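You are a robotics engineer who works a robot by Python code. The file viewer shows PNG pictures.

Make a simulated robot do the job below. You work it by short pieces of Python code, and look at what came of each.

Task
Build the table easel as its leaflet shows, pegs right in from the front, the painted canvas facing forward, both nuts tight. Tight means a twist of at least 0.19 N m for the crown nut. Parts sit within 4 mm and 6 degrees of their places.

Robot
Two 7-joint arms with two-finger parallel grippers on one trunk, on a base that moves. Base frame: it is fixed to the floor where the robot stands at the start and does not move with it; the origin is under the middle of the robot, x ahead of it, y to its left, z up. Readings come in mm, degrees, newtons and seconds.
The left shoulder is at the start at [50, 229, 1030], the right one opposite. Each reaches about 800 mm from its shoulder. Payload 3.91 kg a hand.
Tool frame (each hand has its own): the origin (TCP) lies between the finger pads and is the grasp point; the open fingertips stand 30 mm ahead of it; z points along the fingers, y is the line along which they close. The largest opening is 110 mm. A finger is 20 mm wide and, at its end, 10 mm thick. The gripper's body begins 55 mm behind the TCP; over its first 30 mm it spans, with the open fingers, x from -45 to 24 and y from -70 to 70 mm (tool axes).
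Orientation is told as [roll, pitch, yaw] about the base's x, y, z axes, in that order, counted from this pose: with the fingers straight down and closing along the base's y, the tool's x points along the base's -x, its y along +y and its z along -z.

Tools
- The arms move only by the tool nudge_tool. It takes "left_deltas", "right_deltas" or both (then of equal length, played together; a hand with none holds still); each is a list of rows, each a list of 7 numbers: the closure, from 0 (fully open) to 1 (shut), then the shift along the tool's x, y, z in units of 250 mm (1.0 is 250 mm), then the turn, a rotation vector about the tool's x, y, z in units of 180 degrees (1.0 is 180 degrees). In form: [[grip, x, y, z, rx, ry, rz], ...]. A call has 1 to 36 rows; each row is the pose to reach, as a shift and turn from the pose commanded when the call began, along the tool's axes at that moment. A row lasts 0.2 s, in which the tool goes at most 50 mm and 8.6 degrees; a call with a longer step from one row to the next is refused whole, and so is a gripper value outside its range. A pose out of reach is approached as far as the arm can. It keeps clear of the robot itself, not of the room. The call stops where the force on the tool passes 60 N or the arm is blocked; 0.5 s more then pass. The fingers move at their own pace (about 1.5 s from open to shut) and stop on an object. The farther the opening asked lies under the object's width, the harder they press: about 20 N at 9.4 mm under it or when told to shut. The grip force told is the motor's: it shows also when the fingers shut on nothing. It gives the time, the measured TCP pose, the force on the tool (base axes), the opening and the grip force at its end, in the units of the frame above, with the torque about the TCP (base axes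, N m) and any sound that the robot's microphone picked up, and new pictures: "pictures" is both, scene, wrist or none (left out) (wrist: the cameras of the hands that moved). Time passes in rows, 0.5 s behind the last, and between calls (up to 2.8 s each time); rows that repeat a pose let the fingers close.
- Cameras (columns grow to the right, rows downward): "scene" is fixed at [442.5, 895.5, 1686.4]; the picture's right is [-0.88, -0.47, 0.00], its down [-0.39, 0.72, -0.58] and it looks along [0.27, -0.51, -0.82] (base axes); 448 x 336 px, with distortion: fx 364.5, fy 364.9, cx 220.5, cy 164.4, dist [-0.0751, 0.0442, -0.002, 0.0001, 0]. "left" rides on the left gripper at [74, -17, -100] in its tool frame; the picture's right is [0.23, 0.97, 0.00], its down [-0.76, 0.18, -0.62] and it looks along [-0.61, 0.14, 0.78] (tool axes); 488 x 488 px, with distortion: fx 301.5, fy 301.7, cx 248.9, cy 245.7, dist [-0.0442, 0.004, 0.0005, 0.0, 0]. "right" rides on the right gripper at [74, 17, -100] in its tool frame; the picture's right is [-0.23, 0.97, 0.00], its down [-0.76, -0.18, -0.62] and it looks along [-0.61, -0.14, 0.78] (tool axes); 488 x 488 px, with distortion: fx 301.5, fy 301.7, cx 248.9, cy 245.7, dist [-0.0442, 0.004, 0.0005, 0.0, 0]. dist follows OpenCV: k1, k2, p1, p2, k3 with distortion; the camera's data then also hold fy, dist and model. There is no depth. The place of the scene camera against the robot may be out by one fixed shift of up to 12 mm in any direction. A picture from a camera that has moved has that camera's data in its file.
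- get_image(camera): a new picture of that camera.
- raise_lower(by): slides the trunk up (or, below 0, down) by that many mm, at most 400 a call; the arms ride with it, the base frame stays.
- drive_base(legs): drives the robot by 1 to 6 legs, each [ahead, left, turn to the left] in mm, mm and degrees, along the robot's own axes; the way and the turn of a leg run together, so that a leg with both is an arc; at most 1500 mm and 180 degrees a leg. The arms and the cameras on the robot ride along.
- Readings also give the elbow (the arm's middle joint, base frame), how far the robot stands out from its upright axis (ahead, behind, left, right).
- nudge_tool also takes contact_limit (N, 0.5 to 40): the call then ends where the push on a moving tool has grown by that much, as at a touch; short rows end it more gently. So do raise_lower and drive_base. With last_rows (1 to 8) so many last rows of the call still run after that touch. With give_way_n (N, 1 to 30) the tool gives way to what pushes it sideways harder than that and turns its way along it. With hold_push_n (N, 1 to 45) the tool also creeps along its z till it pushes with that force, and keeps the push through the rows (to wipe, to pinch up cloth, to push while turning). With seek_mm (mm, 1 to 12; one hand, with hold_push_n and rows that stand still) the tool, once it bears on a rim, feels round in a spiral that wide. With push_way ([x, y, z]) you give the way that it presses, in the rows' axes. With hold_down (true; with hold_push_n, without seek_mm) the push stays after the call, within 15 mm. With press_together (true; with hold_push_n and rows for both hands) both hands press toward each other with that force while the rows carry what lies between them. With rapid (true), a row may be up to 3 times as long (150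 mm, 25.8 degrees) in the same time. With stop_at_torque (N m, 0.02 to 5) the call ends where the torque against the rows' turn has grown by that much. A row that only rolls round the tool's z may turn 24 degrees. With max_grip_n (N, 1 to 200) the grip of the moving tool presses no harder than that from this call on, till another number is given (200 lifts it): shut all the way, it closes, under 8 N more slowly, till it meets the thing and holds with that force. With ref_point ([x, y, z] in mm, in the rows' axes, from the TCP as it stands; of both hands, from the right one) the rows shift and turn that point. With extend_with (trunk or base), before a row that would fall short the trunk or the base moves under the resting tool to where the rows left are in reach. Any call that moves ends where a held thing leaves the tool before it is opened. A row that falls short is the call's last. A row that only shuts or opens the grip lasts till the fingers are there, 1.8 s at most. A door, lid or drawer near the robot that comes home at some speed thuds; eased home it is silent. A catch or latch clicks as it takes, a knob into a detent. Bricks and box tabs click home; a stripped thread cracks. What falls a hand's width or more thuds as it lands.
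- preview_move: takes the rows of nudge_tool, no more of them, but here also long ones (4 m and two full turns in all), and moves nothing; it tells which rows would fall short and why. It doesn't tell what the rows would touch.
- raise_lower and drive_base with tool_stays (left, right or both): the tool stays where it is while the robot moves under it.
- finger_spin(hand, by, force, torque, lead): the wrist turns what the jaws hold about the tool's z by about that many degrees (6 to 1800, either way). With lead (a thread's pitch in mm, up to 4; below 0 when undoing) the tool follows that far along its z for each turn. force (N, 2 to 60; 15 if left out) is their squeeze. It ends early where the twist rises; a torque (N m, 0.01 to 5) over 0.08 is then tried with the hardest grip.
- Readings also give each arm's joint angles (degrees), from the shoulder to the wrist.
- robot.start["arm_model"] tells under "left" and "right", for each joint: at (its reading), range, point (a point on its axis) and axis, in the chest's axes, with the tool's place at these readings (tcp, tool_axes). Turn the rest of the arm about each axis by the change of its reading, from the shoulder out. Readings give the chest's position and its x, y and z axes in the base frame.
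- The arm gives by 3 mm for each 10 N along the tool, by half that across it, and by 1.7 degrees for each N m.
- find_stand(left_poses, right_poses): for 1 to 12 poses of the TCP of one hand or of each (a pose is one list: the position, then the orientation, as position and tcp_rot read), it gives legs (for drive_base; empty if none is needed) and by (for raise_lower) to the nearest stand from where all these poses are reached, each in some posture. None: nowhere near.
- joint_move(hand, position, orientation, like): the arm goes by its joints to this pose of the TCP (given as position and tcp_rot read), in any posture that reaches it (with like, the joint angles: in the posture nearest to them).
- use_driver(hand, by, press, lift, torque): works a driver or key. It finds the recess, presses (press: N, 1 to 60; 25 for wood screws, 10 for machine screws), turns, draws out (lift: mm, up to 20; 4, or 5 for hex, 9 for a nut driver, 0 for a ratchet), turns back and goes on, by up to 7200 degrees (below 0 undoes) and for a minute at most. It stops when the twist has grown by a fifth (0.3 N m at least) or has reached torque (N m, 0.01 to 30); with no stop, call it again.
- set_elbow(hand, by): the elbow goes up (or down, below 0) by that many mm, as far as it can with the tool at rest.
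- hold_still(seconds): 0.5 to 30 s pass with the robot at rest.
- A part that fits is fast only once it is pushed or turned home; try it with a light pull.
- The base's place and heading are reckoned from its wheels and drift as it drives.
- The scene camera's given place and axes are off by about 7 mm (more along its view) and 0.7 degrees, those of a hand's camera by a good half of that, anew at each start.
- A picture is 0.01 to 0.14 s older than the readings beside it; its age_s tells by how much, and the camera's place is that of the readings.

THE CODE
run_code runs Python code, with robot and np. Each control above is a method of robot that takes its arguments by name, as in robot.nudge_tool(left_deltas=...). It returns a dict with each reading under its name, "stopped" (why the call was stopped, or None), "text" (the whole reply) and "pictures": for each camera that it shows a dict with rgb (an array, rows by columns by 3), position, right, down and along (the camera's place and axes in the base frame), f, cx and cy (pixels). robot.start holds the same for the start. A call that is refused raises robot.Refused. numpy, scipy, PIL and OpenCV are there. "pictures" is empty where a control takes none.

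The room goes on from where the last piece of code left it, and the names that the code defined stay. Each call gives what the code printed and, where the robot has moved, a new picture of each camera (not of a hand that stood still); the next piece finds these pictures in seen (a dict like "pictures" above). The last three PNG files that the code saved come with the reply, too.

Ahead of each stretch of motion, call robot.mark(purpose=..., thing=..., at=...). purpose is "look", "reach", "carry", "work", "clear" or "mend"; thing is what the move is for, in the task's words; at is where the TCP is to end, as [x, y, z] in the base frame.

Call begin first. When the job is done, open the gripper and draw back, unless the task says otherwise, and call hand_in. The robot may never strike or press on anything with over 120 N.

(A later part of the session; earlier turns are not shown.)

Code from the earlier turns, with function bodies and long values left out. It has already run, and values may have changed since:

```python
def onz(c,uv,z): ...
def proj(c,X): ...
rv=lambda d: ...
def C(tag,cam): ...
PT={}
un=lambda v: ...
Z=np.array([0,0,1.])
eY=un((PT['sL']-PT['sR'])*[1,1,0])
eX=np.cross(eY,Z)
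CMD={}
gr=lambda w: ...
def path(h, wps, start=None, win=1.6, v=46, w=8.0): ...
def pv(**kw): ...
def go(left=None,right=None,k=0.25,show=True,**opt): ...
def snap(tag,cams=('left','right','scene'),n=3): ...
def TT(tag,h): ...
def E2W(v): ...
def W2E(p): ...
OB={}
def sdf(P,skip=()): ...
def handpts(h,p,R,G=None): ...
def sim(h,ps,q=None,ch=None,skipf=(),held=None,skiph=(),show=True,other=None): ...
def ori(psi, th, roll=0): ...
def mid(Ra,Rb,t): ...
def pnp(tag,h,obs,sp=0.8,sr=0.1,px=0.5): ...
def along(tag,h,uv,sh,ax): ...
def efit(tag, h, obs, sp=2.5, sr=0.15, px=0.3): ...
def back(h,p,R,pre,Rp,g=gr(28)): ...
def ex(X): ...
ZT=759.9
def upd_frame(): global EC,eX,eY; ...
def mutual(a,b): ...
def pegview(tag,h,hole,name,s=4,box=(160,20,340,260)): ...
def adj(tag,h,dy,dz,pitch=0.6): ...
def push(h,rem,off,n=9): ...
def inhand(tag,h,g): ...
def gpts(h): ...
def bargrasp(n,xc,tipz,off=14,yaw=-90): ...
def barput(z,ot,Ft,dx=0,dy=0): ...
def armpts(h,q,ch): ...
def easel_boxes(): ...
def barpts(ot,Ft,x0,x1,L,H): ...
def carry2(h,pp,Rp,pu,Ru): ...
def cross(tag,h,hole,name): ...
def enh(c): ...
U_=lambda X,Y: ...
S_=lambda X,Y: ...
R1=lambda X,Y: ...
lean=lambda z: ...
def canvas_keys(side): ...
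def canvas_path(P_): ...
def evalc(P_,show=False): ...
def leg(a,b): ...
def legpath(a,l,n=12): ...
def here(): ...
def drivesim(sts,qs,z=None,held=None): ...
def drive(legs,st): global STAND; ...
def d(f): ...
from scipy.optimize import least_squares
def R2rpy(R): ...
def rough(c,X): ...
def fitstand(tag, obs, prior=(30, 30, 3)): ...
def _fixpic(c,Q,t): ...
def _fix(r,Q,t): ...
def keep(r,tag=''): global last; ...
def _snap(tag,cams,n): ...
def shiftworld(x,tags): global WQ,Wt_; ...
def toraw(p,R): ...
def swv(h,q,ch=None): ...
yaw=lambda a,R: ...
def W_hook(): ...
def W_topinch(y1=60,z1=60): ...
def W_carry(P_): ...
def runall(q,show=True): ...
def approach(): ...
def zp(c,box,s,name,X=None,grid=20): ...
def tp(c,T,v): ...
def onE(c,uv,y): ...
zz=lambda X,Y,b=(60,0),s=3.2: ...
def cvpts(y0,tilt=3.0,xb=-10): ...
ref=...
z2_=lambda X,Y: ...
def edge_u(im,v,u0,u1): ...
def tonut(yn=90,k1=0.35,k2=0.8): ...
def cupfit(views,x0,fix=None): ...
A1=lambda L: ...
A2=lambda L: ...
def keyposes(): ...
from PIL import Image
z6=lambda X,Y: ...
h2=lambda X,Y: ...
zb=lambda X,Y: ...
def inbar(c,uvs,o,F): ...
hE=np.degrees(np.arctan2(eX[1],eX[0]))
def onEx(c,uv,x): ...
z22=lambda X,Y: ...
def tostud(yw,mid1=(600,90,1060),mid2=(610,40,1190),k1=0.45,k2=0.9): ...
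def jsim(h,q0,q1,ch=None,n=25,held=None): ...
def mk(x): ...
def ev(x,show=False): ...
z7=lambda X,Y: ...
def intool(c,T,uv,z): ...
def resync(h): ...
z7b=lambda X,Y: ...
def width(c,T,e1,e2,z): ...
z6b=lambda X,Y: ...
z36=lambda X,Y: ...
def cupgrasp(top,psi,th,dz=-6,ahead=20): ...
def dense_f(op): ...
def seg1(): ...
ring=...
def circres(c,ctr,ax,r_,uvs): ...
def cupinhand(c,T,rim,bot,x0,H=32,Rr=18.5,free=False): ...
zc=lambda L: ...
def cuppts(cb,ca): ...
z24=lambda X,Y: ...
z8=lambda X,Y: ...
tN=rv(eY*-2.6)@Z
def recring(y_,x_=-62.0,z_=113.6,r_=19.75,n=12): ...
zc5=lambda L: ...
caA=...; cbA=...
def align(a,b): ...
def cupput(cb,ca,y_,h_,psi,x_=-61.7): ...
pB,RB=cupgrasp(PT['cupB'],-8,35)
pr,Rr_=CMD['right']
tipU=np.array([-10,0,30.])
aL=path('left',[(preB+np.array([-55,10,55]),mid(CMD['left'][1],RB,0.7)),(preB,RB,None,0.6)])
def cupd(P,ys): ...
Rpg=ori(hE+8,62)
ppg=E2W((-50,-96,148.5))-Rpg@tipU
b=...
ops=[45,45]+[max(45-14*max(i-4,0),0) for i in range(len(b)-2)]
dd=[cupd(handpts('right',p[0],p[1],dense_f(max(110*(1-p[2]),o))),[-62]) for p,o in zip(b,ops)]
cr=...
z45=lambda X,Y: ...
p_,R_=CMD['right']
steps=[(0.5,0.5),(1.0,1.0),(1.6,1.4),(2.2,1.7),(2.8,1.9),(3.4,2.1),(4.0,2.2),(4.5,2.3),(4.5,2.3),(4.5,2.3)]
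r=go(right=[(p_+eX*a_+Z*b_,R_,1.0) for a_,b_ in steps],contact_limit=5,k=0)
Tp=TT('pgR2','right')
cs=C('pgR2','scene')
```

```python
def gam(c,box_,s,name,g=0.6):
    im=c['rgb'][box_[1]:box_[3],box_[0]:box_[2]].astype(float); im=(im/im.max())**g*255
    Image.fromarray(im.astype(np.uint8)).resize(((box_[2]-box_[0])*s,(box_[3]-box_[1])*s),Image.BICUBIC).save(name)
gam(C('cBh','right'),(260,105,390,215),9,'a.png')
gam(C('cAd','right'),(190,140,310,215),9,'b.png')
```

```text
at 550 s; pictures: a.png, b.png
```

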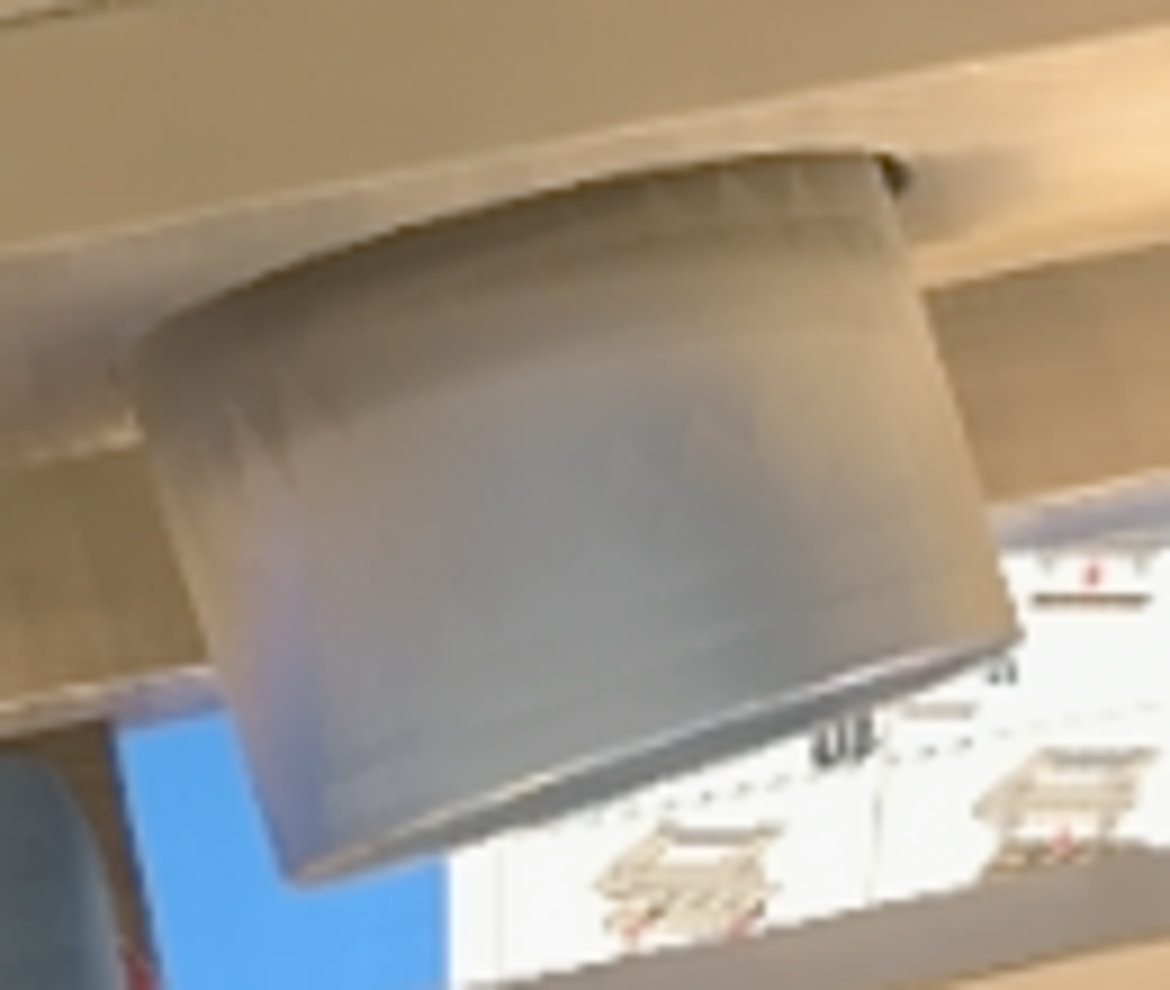

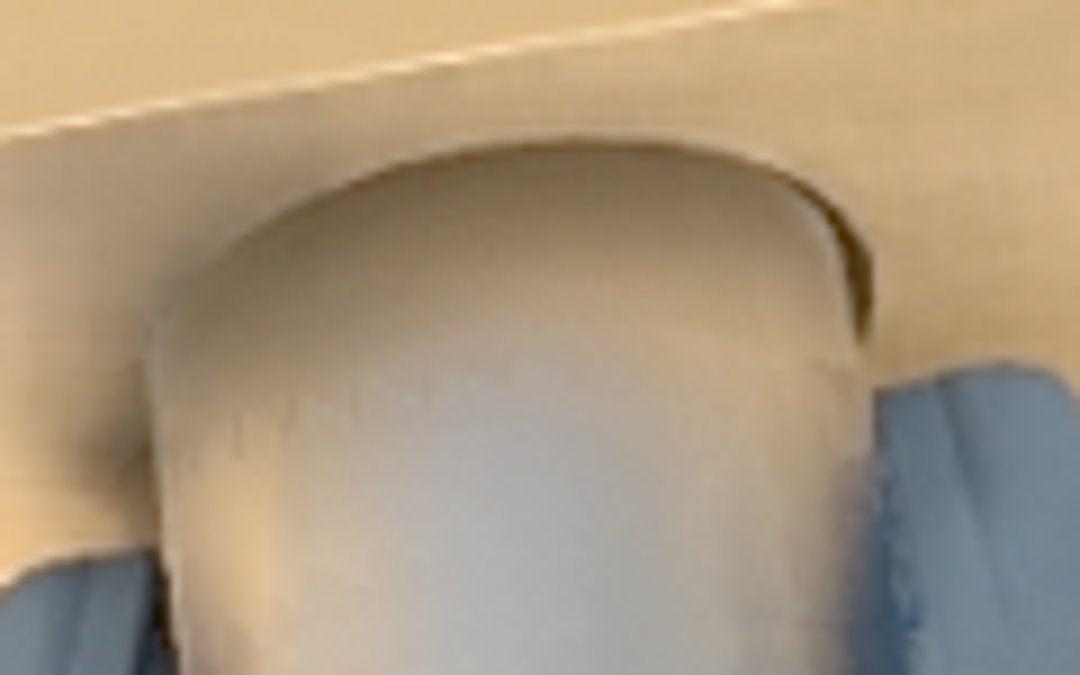

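```python
pr,Rr_=CMD['right']
pG,RG=cupput(cbA,caA,-61.3,-2.5,hE+6)
b=path('right',[(pr-eX*6-Z*1.2,Rr_,1.0,0.05),(pr-eX*30+Z*12-eY*2,Rr_,1.0,0.4),(pr-eX*48+Z*34+eY*10,mid(Rr_,RG,0.4),gr(48),0.5),(pG-RG[:,2]*34+Z*14,RG,gr(48),0.5),(pG-RG[:,2]*12+Z*3,RG,gr(48),0.3),(pG,RG,gr(48),0.15)])
gs=[110*(1-p[2]) for p in b]; ops=[min(gs[max(i-2,0)],gs[i]) for i in range(len(b))]
dd=[min(cupd(handpts('right',p[0],p[1],dense_f(o)),[-60.5]),cupd(handpts('right',p[0],p[1],dense_f(g_)),[-60.5])) for p,o,g_ in zip(b,ops,gs)]; print([float(x) for x in dd],np.round(gs))
sR=sim('right',b[5:]); r=pv(right=b)
if 'every row' in r['text'] and min(dd)>3:
    robot.mark(purpose='mend',thing='first cup: reseat it in its recess',at=toraw(pG,RG)[0])
    r=go(right=b); snap('cAr',n=8); cr=C('cAr','right'); TA=TT('cAr','right'); print(W2E(TA[0]+TA[1]@cbA))
    gam(cr,(180,110,440,270),5,'a.png')
    cs=C('cAr','scene'); zp(cs,(200,0,300,150),7,'c.png',ref)
```

```text
[6.6, 6.6, 7.2, 7.5, 4.9, 11.2, 20.6, 26.4, 26.7, 26.3, 26.3, 21.5, 11.2, 4.9, 4.4, 4.5, 4.4] [ 0.  0.  0.  0. 13. 31. 48. 48. 48. 48. 48. 48. 48. 48. 48. 48. 48.]
right 12 rows err 0.0 margin 24 (j4 row 2) arm (140.7, 'darkOn', 6, 11) hand (41.9, 'canvas', 135, 11) fing (6.0, 'trayShelf', 28, 11) held None qend [59, 25, -78, 106, 39, -66, 40]
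17 rows: every row is in reach
t 554.2 stopped: None
right p [653.5 155.5 911.8] rpy [  0.3 -37.3  11.4] | -cmd [ 1.   1.2 -0.1] [0.41, -0.25, 0.3] fk-cmd [ 0.4  0.7 -0.3] 
   F [-0.4, -0.8, -0.1] T [0.01, -0.01, -0.01] open 48.4 gf 0.0 q [58.3, 25.6, -77.5, 105.9, 39.4, -65.3, 39.6] elb [323.7, -72.7, 1046.5]
   right joints allow a turn about the tool's z of: [180.0, -290.0]
   chest position: [231.3, 367.9, 1191.7]
[-60.4 -60.3 111.3]
at 554 s; pictures: scene, right, a.png, c.png
```

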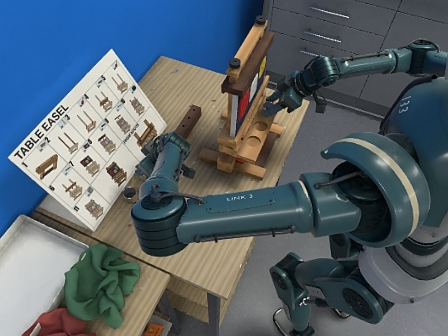

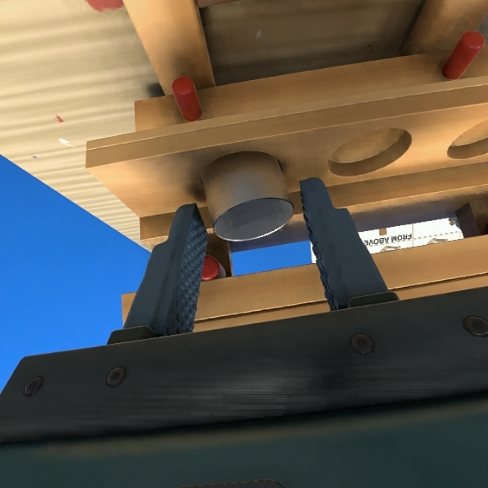

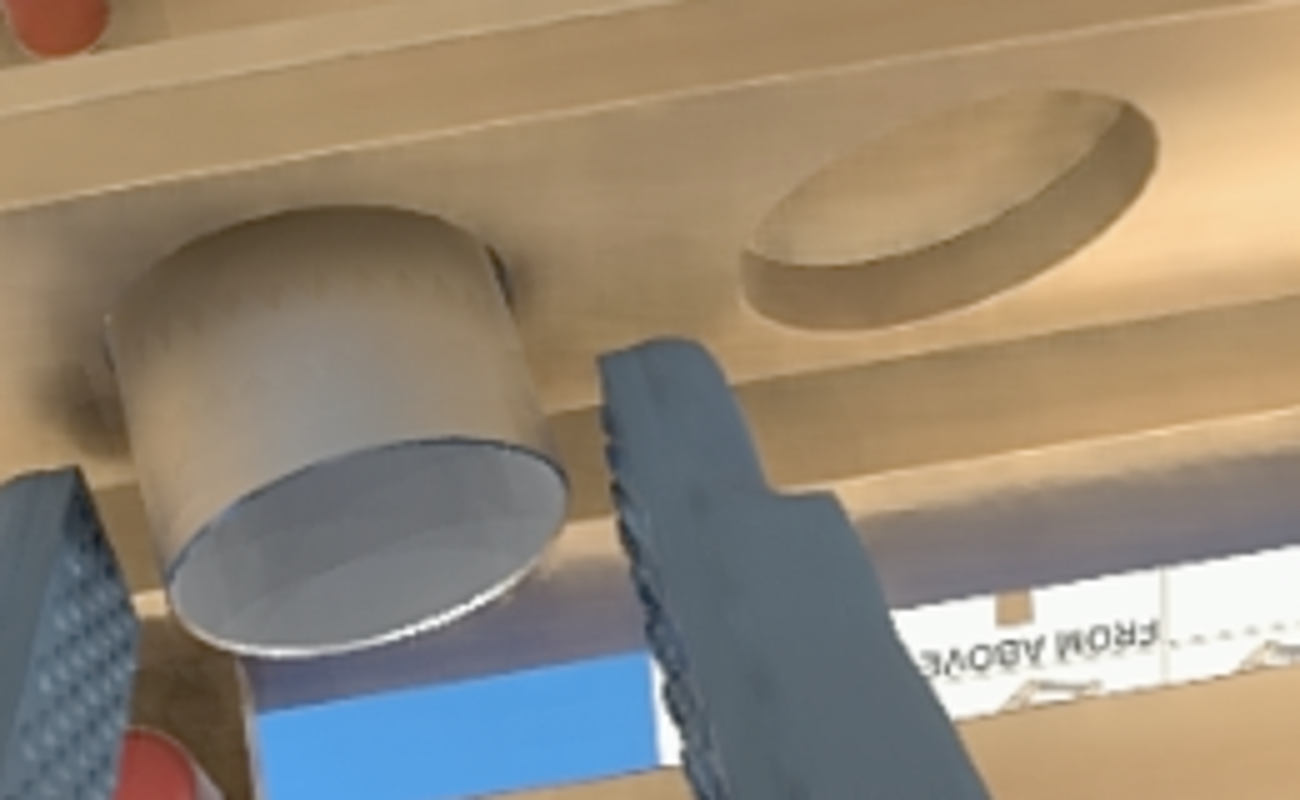

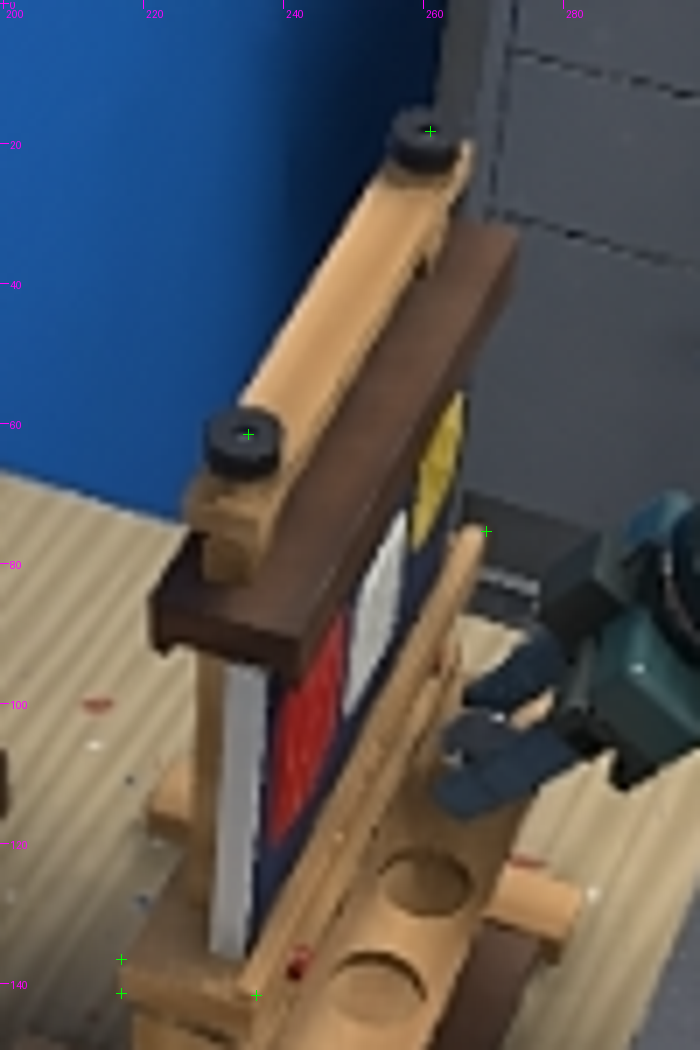

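```python
import inspect
np.set_printoptions(precision=2,suppress=True)
o=snap('cA2',n=4)
c=C('cA2','right'); print(TT('cA2','right'))
pts=recring(-62)+recring(0)
zp(c,(120,80,400,330),4,'a.png',pts)
gam(c,(120,80,400,330),4,'b.png')
Image.fromarray(C('cA2','scene')['rgb']).resize((1344,1008),Image.BICUBIC).save('c.png')
print(cbA,caA,tN)
```

```text
(array([653.37, 155.11, 912.06]), array([[-0.78, -0.2 ,  0.59],
       [-0.16,  0.98,  0.12],
       [-0.61,  0.  , -0.8 ]]))
[13.47  0.1  41.06] [-0.56  0.   -0.83] [-0.05 -0.    1.  ]
at 554 s; pictures: a.png, b.png, c.png
```

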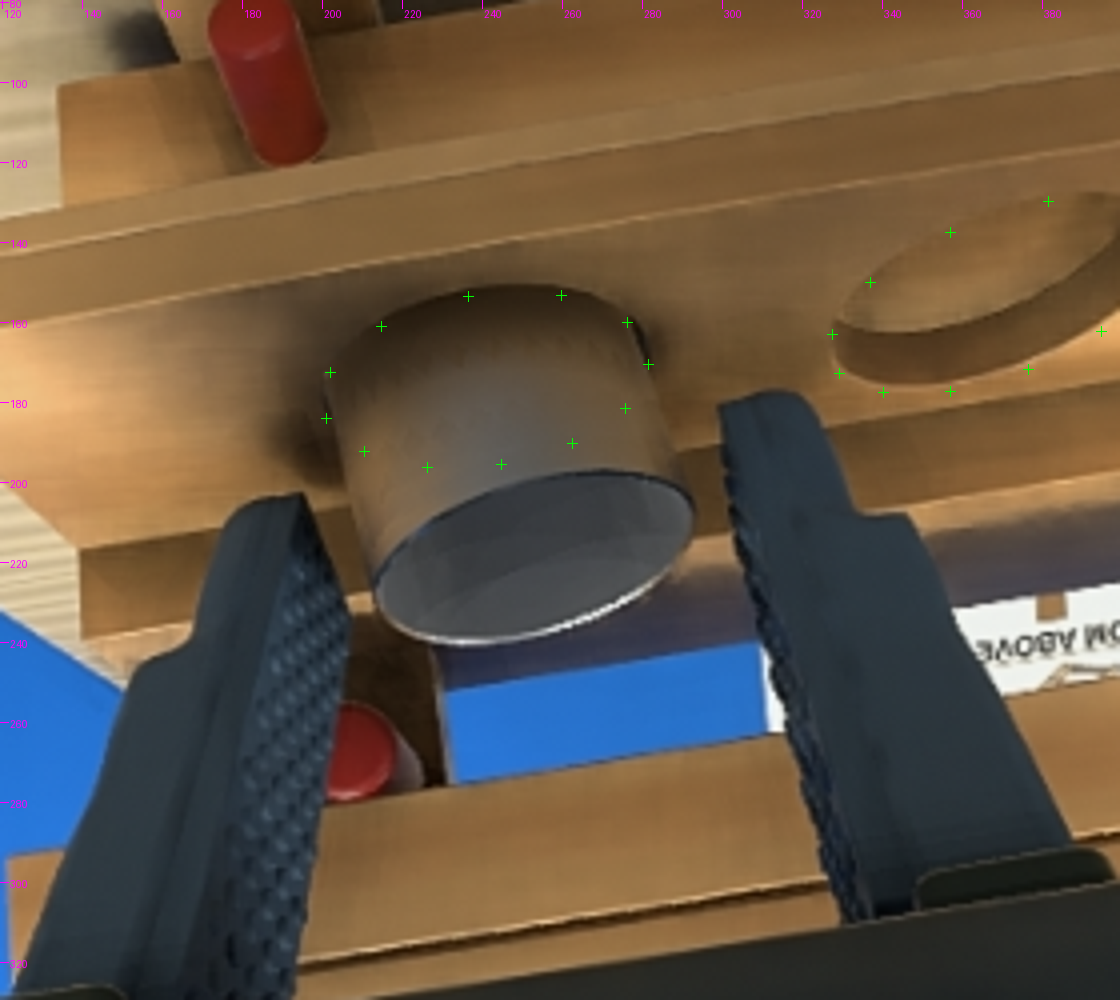

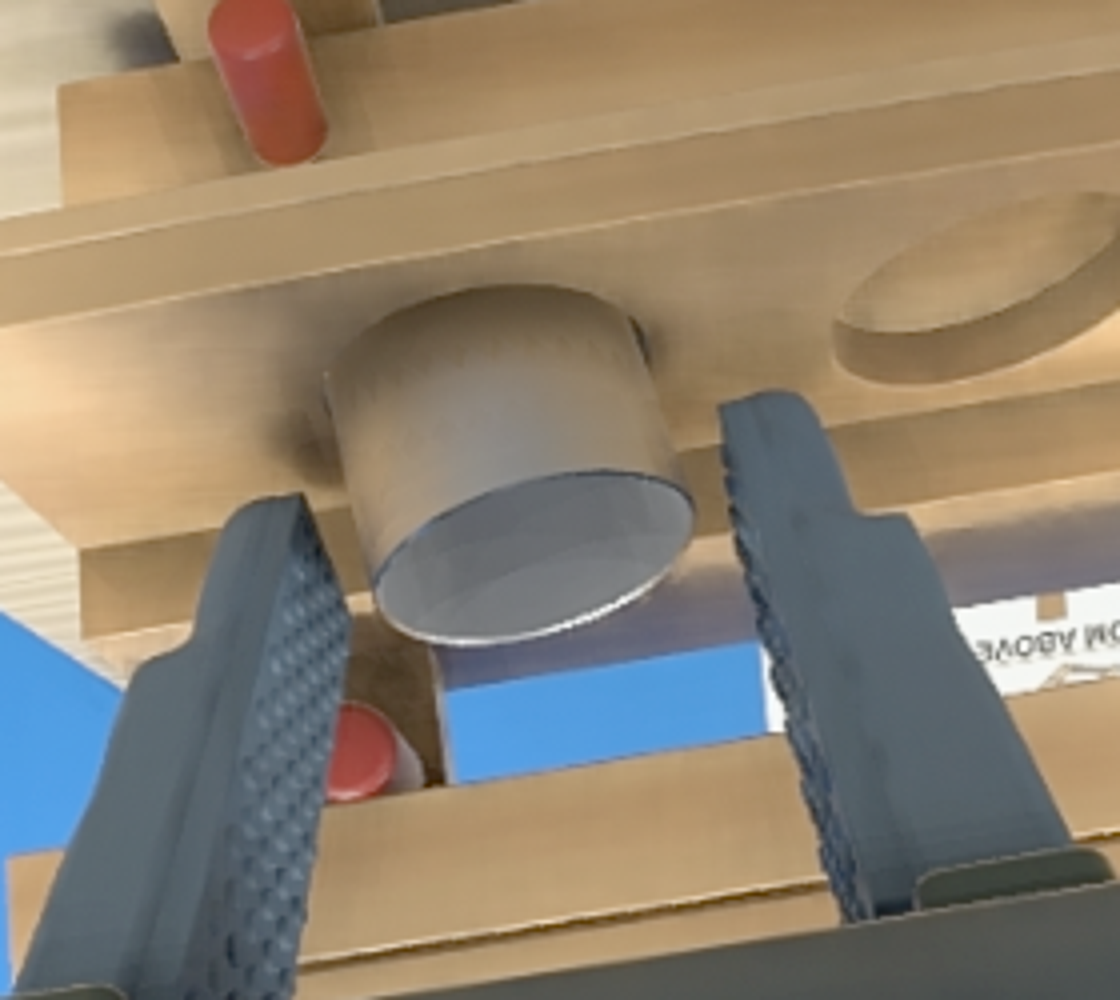

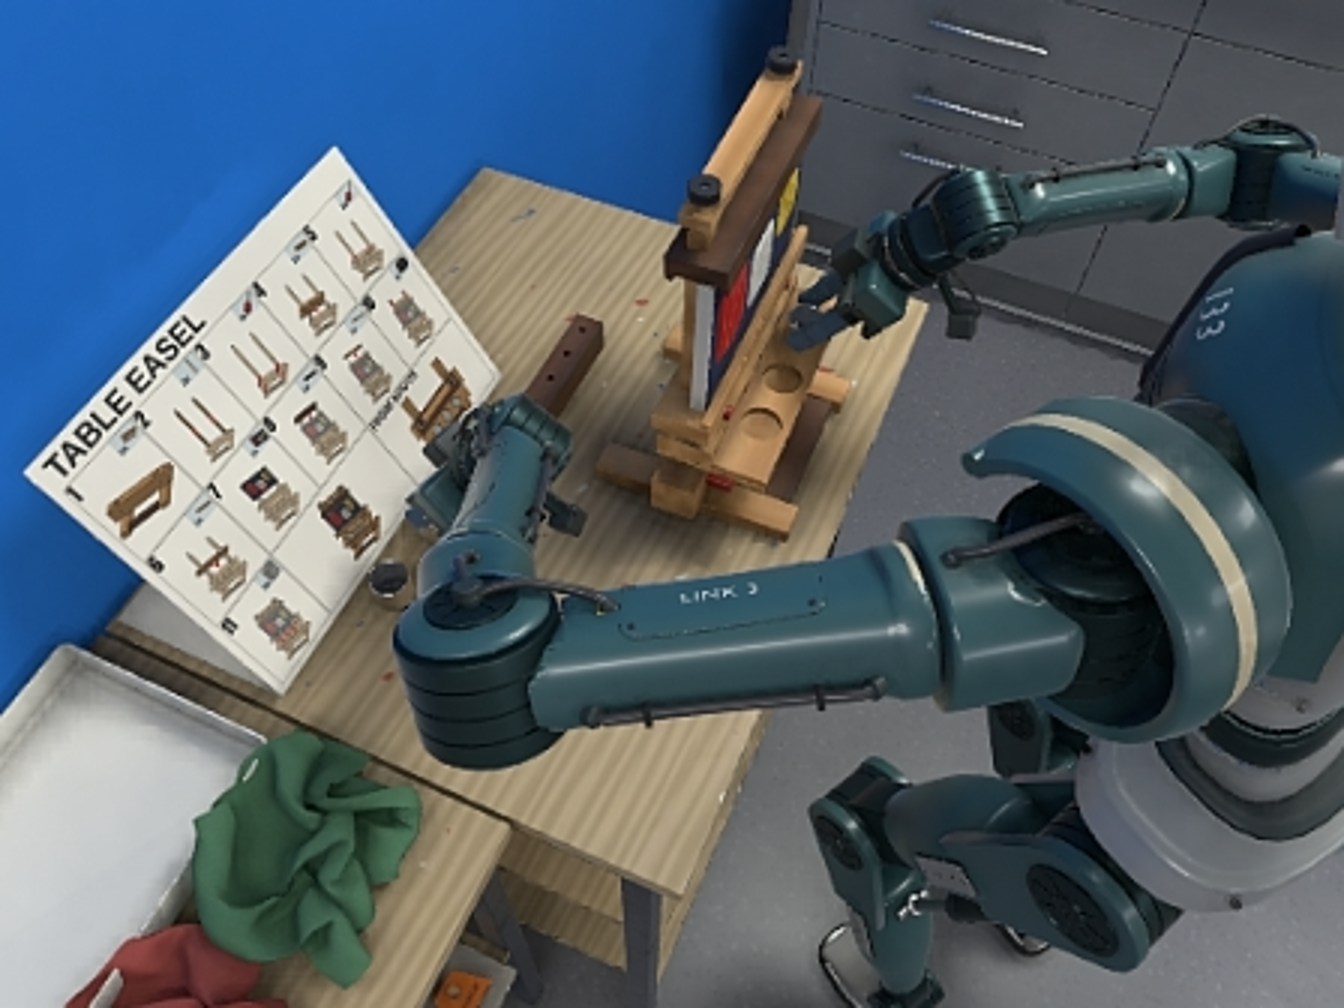

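```python
gam(c,(190,135,310,255),9,'a.png',0.7)
gam(c,(315,110,435,200),9,'b.png',0.7)
```

```text
at 554 s; pictures: a.png, b.png
```

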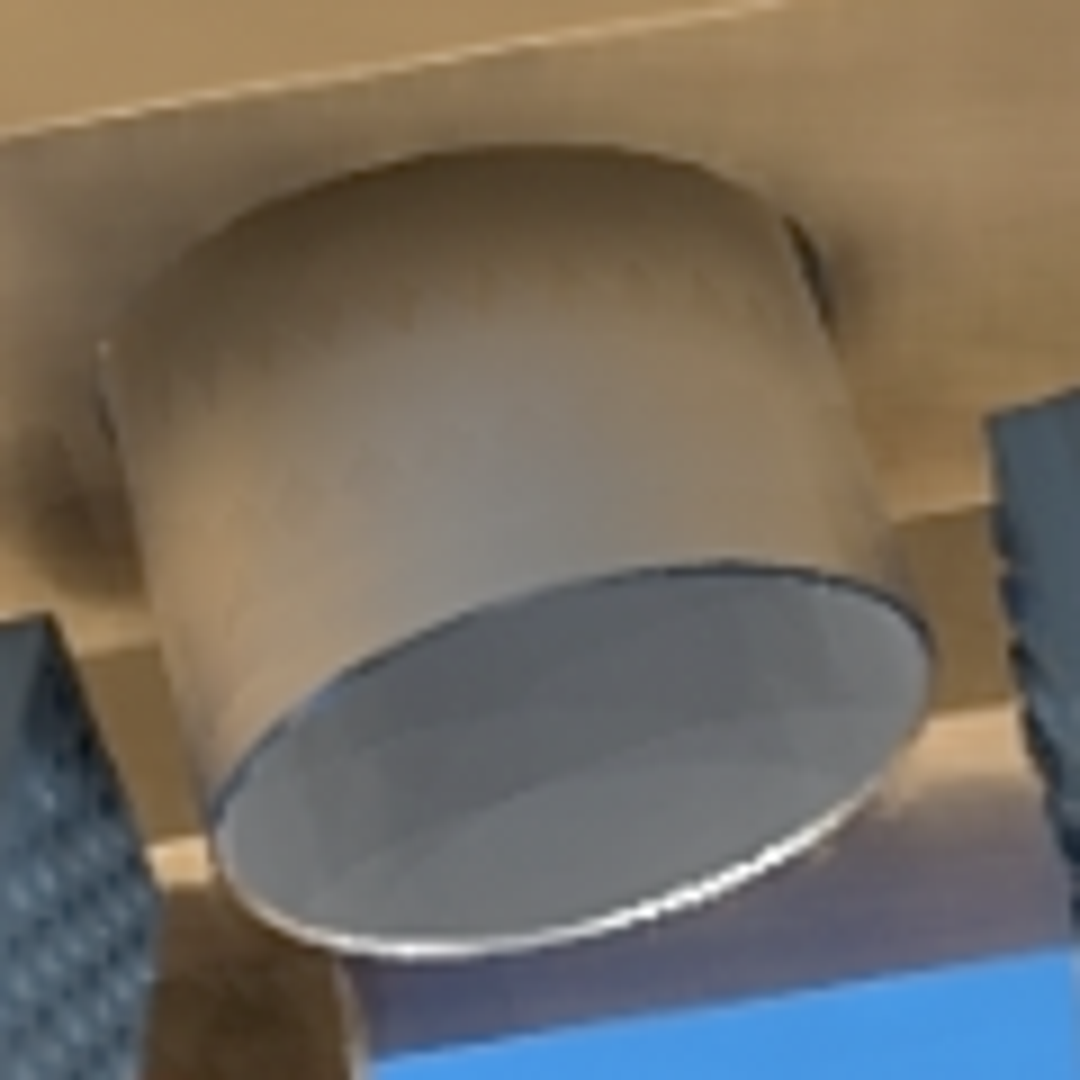

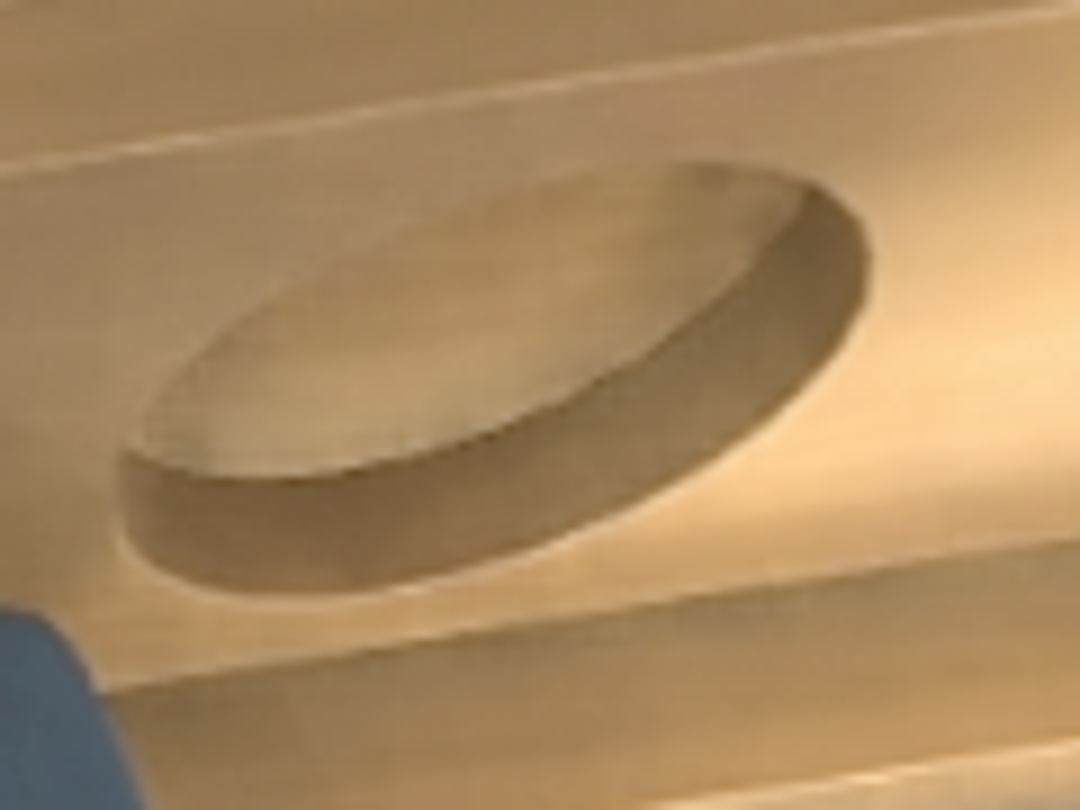

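```python
za=lambda L:[zz(x,y,(190,135),9) for x,y in L]; zb=lambda L:[zz(x,y,(315,110),9) for x,y in L]
rim=za([(210,835),(240,765),(330,675),(450,612),(600,568),(720,560),(840,572),(915,612),(936,670),(905,755),(820,842),(680,912),(540,950),(420,960),(300,942),(235,895)])
botv=za([(104,345),(160,262),(250,208),(380,165)])
botr=za([(540,143),(680,162),(760,200)])
recB=zb([(115,490),(135,430),(230,345),(380,245),(560,180),(700,160),(810,180),(872,260),(835,355),(720,460),(560,545),(400,592),(290,599),(180,580),(130,540)])
recBb=zb([(130,450),(200,475),(290,480),(400,463),(520,420),(650,350),(750,265),(805,200)])
recA=za([(790,216),(820,255),(835,310),(97,390),(105,430)])
def fB(x):
    ctr=E2W((x[0],x[1],x[2]))
    return np.r_[circres(c,ctr,tN,x[3],recB),circres(c,ctr-tN*x[4],tN,x[3],recBb),circres(c,ctr-eY*x[5],tN,x[3],recA+botr[1:]),(x[5]-62)/0.3]
s=least_squares(fB,[-62,0,112,19.5,8,62]); print(s.x,s.fun.round(1))
xB=s.x
def fC(x):
    ax=rv([x[3],x[4],0])@tN; b_=E2W(x[:3])
    return np.r_[circres(c,b_+ax*32,ax,18.5,rim),circres(c,b_,ax,18.2,botv)]
s=least_squares(fC,[-62,-62,110,0,0]); print(s.x,s.fun.round(1))
ax=rv([s.x[3],s.x[4],0])@tN; print('top',W2E(E2W(s.x[:3])+ax*32))
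T=TT('cA2','right'); print('nominal',W2E(T[0]+T[1]@cbA),W2E(T[0]+T[1]@(cbA+32*caA)))
print('in tool',T[1].T@(E2W(s.x[:3])-T[0]),T[1].T@(E2W(s.x[:3])+32*ax-T[0]))
```

```text
[-62.08   0.3  112.77  19.66   8.76  62.  ] [ 0.2  0.3 -1.3 -0.6 -0.3  0.1  0.1 -0.2 -0.4 -0.4 -0.2 -0.1 -0.5 -0.4 -0.3  0.3  0.2  0.2  0.1 -0.2 -0.3 -0.4  0.3  0.3  0.3  0.6  0.5  0.6  0.2
 -0.2  0. ]
[-50.94 -63.62 104.91  -6.61 -11.28] [ 2.7  1.7  0.7 -0.3 -0.6 -0.7  1.   2.9  2.7  1.1 -0.1 -1.4 -1.8 -1.5 -0.   1.4  2.9  0.6 -2.6 -5.1]
top [-58.24 -59.42 135.78]
nominal [-60.42 -60.29 111.31] [-62.   -60.44 143.28]
in tool [10.13 -4.25 51.64] [-3.12  0.77 22.95]
at 554 s; pictures: none, as the robot has not moved
```

```python
sides=za([(104,350),(130,470),(165,640),(200,790),(790,228),(840,360),(890,520),(925,630)])
def sil(c,b_,ax,r_,uvs):
    out=[]
    for uv in uvs:
        d=un(onz(c,uv,700)-c['position']); n=un(np.cross(d,ax)); out.append((abs(n@(b_-c['position']))-r_)*2)
    return out
for Rr in (18.5,19):
    def fC(x):
        ax=rv([x[3],x[4],0])@tN; t_=E2W(x[:3])
        return np.r_[circres(c,t_,ax,Rr,rim),sil(c,t_,ax,Rr-0.2,sides)]
    s=least_squares(fC,[-62,-60,142,0,0]); print(s.x,s.fun.round(1))
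    ax=rv([s.x[3],s.x[4],0])@tN; t_=E2W(s.x[:3]); print('bot',W2E(t_-ax*32),'in tool top',T[1].T@(t_-T[0]), 'botres',np.round(circres(c,t_-ax*32,ax,18.3,botv),1))
```

```text
[-67.85 -59.29 138.89  -5.4   -6.38] [-0.1 -0.5  0.1  0.1  0.2 -0.3  0.   0.1 -0.8 -0.8  0.1  0.2  0.2  0.2  0.3 -0.5  0.1  0.1  0.3  0.   0.5  0.8  0.1 -0.2]
bot [-63.15 -62.6  107.41] in tool top [ 2.59  1.95 14.7 ] botres [  0.   -5.7 -10.2 -13.5]
[-64.44 -59.29 137.69  -5.39  -6.37] [-0.1 -0.5  0.1  0.1  0.2 -0.3  0.   0.1 -0.8 -0.8  0.1  0.2  0.2  0.2  0.3 -0.5  0.1  0.1  0.3  0.   0.5  0.8  0.1 -0.2]
bot [-59.74 -62.59 106.21] in tool top [ 0.61  1.58 17.71] botres [  1.   -3.9  -8.1 -11.2]
at 554 s; pictures: none, as the robot has not moved
```

```python
resync('right'); p,R=CMD['right']
p1=p-R[:,1]*1.0
robot.mark(purpose='mend',thing='cup',at=toraw(p1,R)[0])
rows=[(p1,R,gr(44)),(p1,R,gr(40)),(p1,R,gr(36)),(p1,R,gr(33)),(p1,R,gr(33)),(p1,R,gr(33))]
r=go(right=rows)
o=snap('cA3',('right',),n=3); c=C('cA3','right'); T=TT('cA3','right')
print('nominal',W2E(T[0]+T[1]@cbA))
gam(c,(190,135,310,255),9,'a.png',0.7)
```

```text
t 555.6 stopped: None
right p [652.92 153.88 913.2 ] rpy [  0.1  -37.2   11.49] | -cmd [-0.43 -0.37  1.48] [-0.15, 0.08, 0.05] fk-cmd [-0.05 -0.44  1.04] 
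   F [-1.0, -0.3, 0.6] T [-0.05, 0.0, 0.01] open 37.3 gf 9.0 q [58.4, 25.7, -77.4, 105.9, 39.5, -65.3, 39.4] elb [322.9, -77.7, 1045.3]
   right joints allow a turn about the tool's z of: [180.0, -290.0]
   chest position: [231.2, 367.9, 1191.7]
nominal [-60.5  -61.19 111.77]
at 556 s; pictures: scene, right, a.png
```

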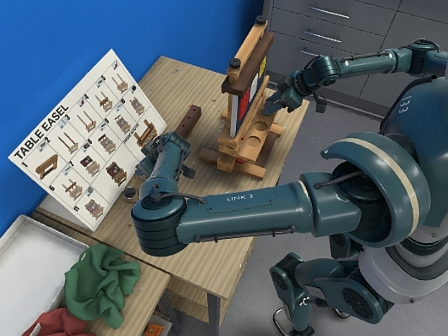

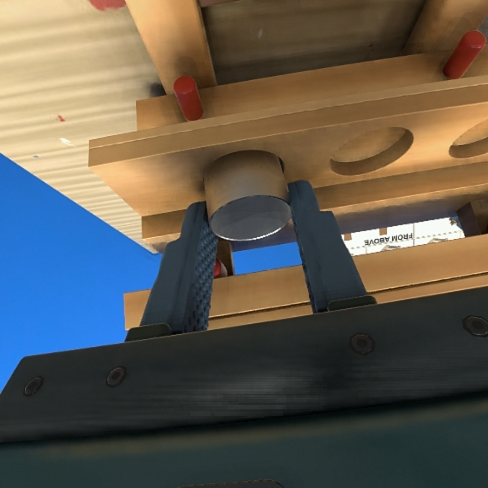

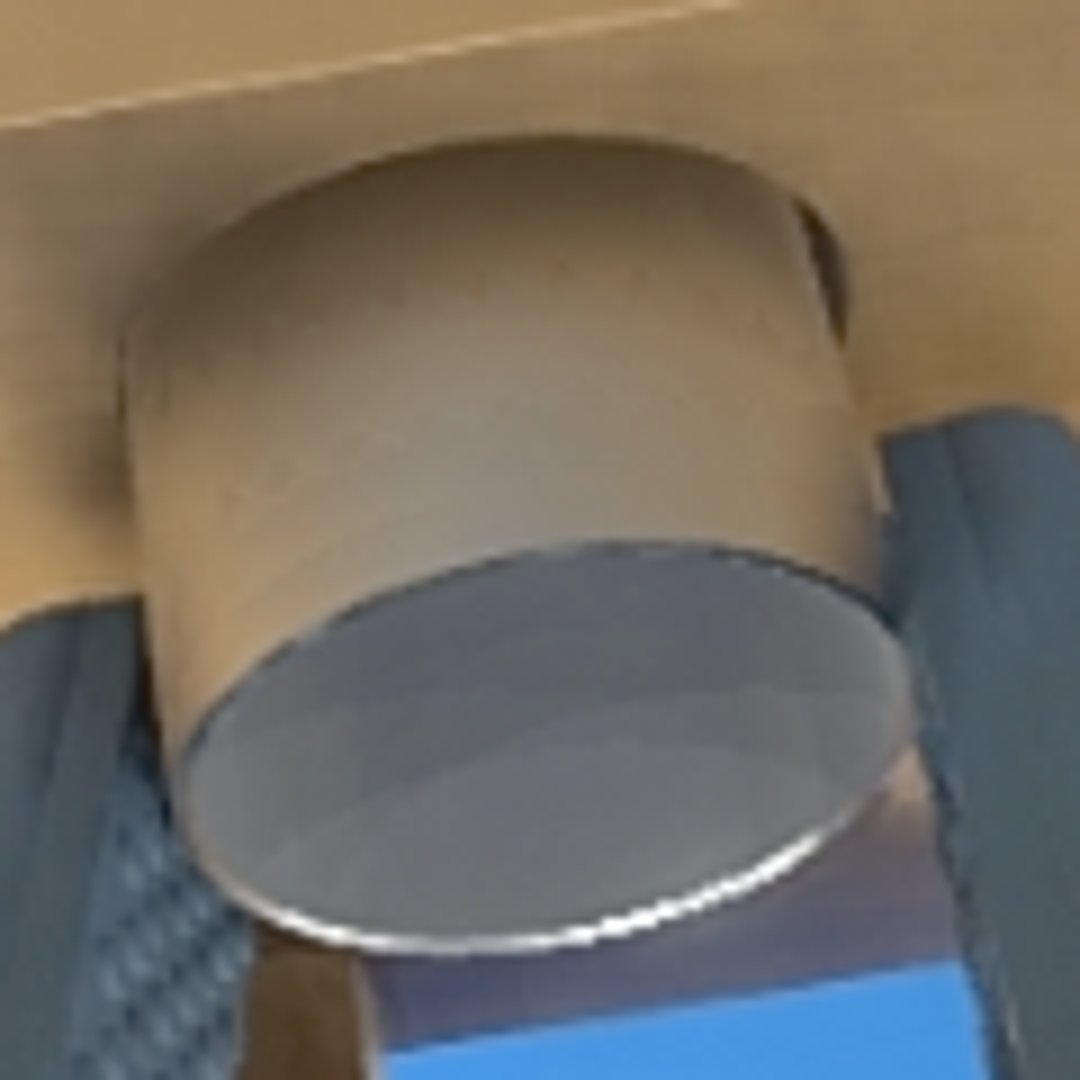

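```python
rim=za([(178,785),(205,725),(290,645),(400,580),(520,545),(630,537),(760,553),(860,595),(905,650),(912,720),(880,790),(820,850),(700,912),(570,946),(460,955),(350,945),(260,910),(200,850)])
sides=za([(125,350),(135,500),(150,640),(172,760),(795,205),(835,345),(865,460)])
recA=za([(116,370),(130,300),(240,215),(380,158),(550,130),(700,152),(800,200),(845,260),(848,330)])
def fA(x): return circres(c,E2W((x[0],x[1],112.8)),tN,19.66,recA)
s=least_squares(fA,[-62,-62]); print('recess',s.x,np.round(s.fun,1))
for Rr in (18.5,19,19.3):
    def fC(x):
        ax=rv([x[3],x[4],0])@tN; t_=E2W(x[:3])
        return np.r_[circres(c,t_,ax,Rr,rim),sil(c,t_,ax,Rr-0.2,sides)]
    s=least_squares(fC,[-62,-60,142,0,0]); print(s.x,s.fun.round(1))
    ax=rv([s.x[3],s.x[4],0])@tN; t_=E2W(s.x[:3]); print('bot',W2E(t_-ax*32),'in tool top',T[1].T@(t_-T[0]),'ax tool',T[1].T@ax)
print(T[1].T@tN)
```

```text
recess [-62.58 -61.63] [ 0.1  1.1 -0.2 -0.3  0.1 -0.3 -0.1  0.3  1. ]
[-68.37 -61.49 138.77  -0.79  -9.09] [-0.3 -0.6 -0.7  0.3  0.6  0.2 -0.2 -0.3 -0.8 -0.8 -0.3  0.3  0.3  0.2  0.1  0.1 -0.4 -1.1  0.2  0.9  1.   0.2  0.5  0.7  0.6]
bot [-61.94 -62.39 107.44] in tool top [ 3.35  0.7  14.83] ax tool [-0.44  0.05 -0.9 ]
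[-64.99 -61.52 137.57  -0.79  -9.07] [-0.3 -0.6 -0.7  0.3  0.6  0.3 -0.2 -0.3 -0.8 -0.8 -0.3  0.3  0.3  0.2  0.1  0.1 -0.4 -1.1  0.2  0.9  1.   0.2  0.5  0.7  0.6]
bot [-58.58 -62.42 106.24] in tool top [ 1.41  0.3  17.81] ax tool [-0.44  0.05 -0.9 ]
[-62.97 -61.54 136.86  -0.79  -9.06] [-0.3 -0.6 -0.7  0.3  0.6  0.3 -0.2 -0.3 -0.8 -0.9 -0.3  0.3  0.3  0.2  0.1  0.1 -0.4 -1.1  0.2  0.9  1.   0.1  0.4  0.7  0.6]
bot [-56.56 -62.44 105.52] in tool top [ 0.25  0.06 19.6 ] ax tool [-0.44  0.05 -0.9 ]
[-0.57  0.01 -0.82]
at 556 s; pictures: none, as the robot has not moved
```

```python
cl=C('cA2','left')
u=np.ravel(proj(cl,PT['cupB'])); print(u,PT['cupB'],PT['cupC'])
bx=(int(u[0])-60,int(u[1])-70,int(u[0])+60,int(u[1])+50); print(bx)
gam(cl,bx,9,'a.png',0.6)
gam(cl,(0,0,488,488),2,'b.png',0.7)
```

```text
[258.84 151.26] [914.08 470.36 791.9 ] [907.64 553.38 791.9 ]
(198, 81, 318, 201)
at 556 s; pictures: a.png, b.png
```

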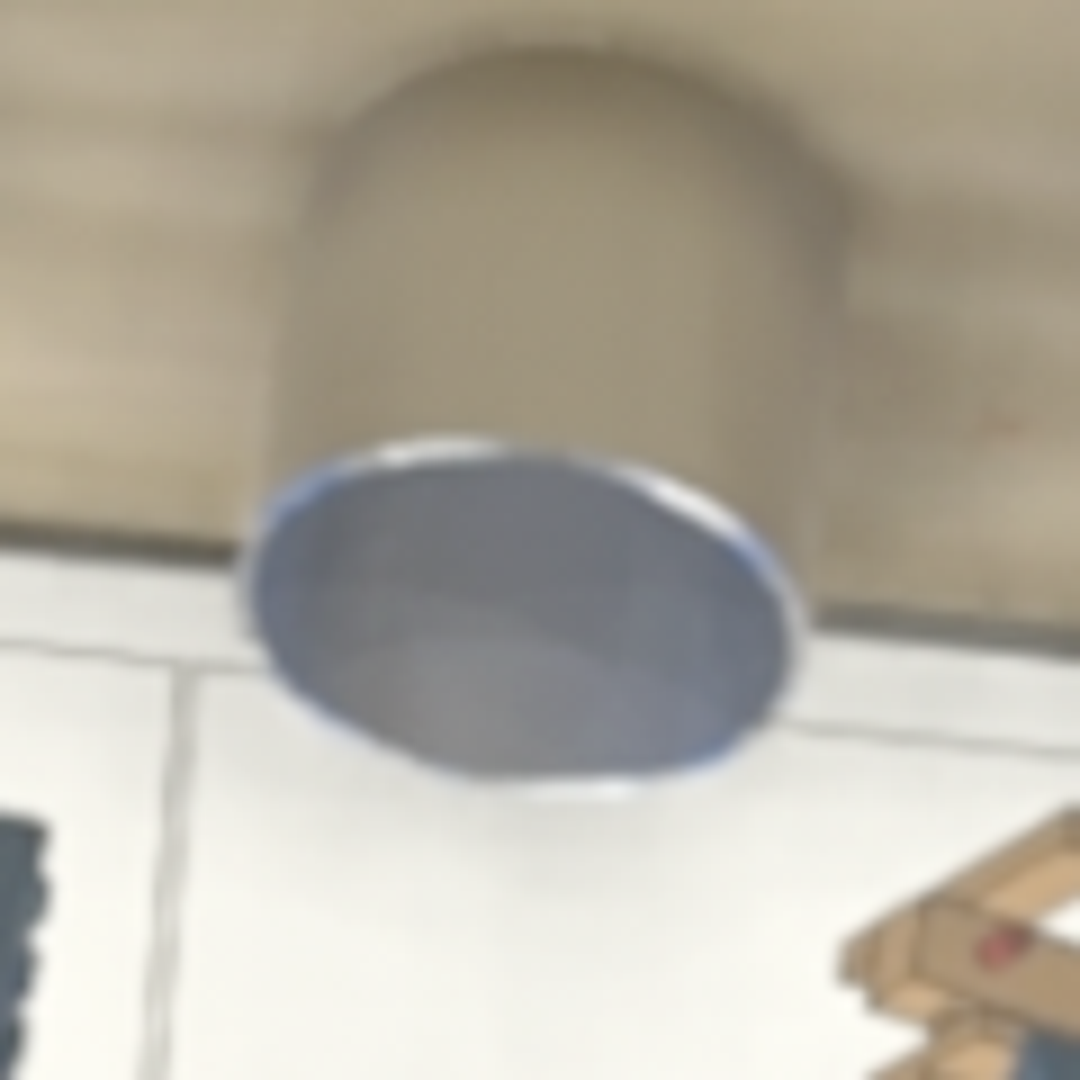

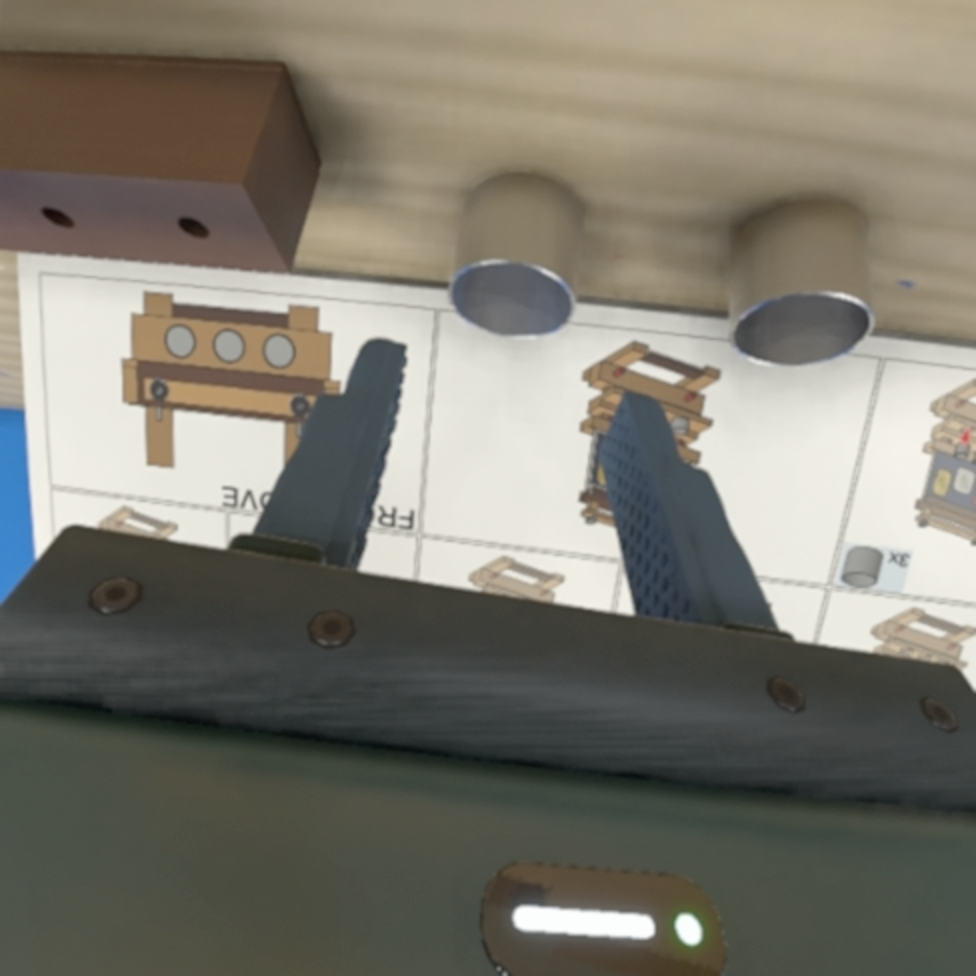

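```python
zl=lambda L:[zz(x,y,(198,81),9) for x,y in L]
rimB=zl([(238,590),(262,520),(330,465),(440,437),(560,445),(660,475),(750,535),(800,600),(808,650),(780,720),(710,775),(600,800),(500,790),(400,765),(320,722),(260,660)])
botB=zl([(310,190),(350,120),(440,65),(550,42),(650,58),(750,108),(820,170),(845,230)])
def fD(x):
    b_=np.array([x[0],x[1],ZT])
    return np.r_[circres(cl,b_+Z*x[3],Z,x[2],rimB),circres(cl,b_,Z,x[2]-0.2,botB)]
s=least_squares(fD,[914,470,18.5,32]); print(s.x,s.fun.round(1))
u=np.ravel(proj(cl,PT['cupC'])); print(u)
gam(cl,(340,90,460,210),9,'a.png',0.6)
```

```text
[916.2  468.3   19.22  30.72] [-0.5 -0.3  0.3  0.6  0.4  0.3 -0.2 -0.2 -0.5 -0.3  0.6  0.8  0.2  0.3  0.1 -0.2  0.1 -0.1 -0.2  0.3  0.1 -0.3  0.2 -0.1]
[402.85 166.14]
at 556 s; pictures: a.png
```

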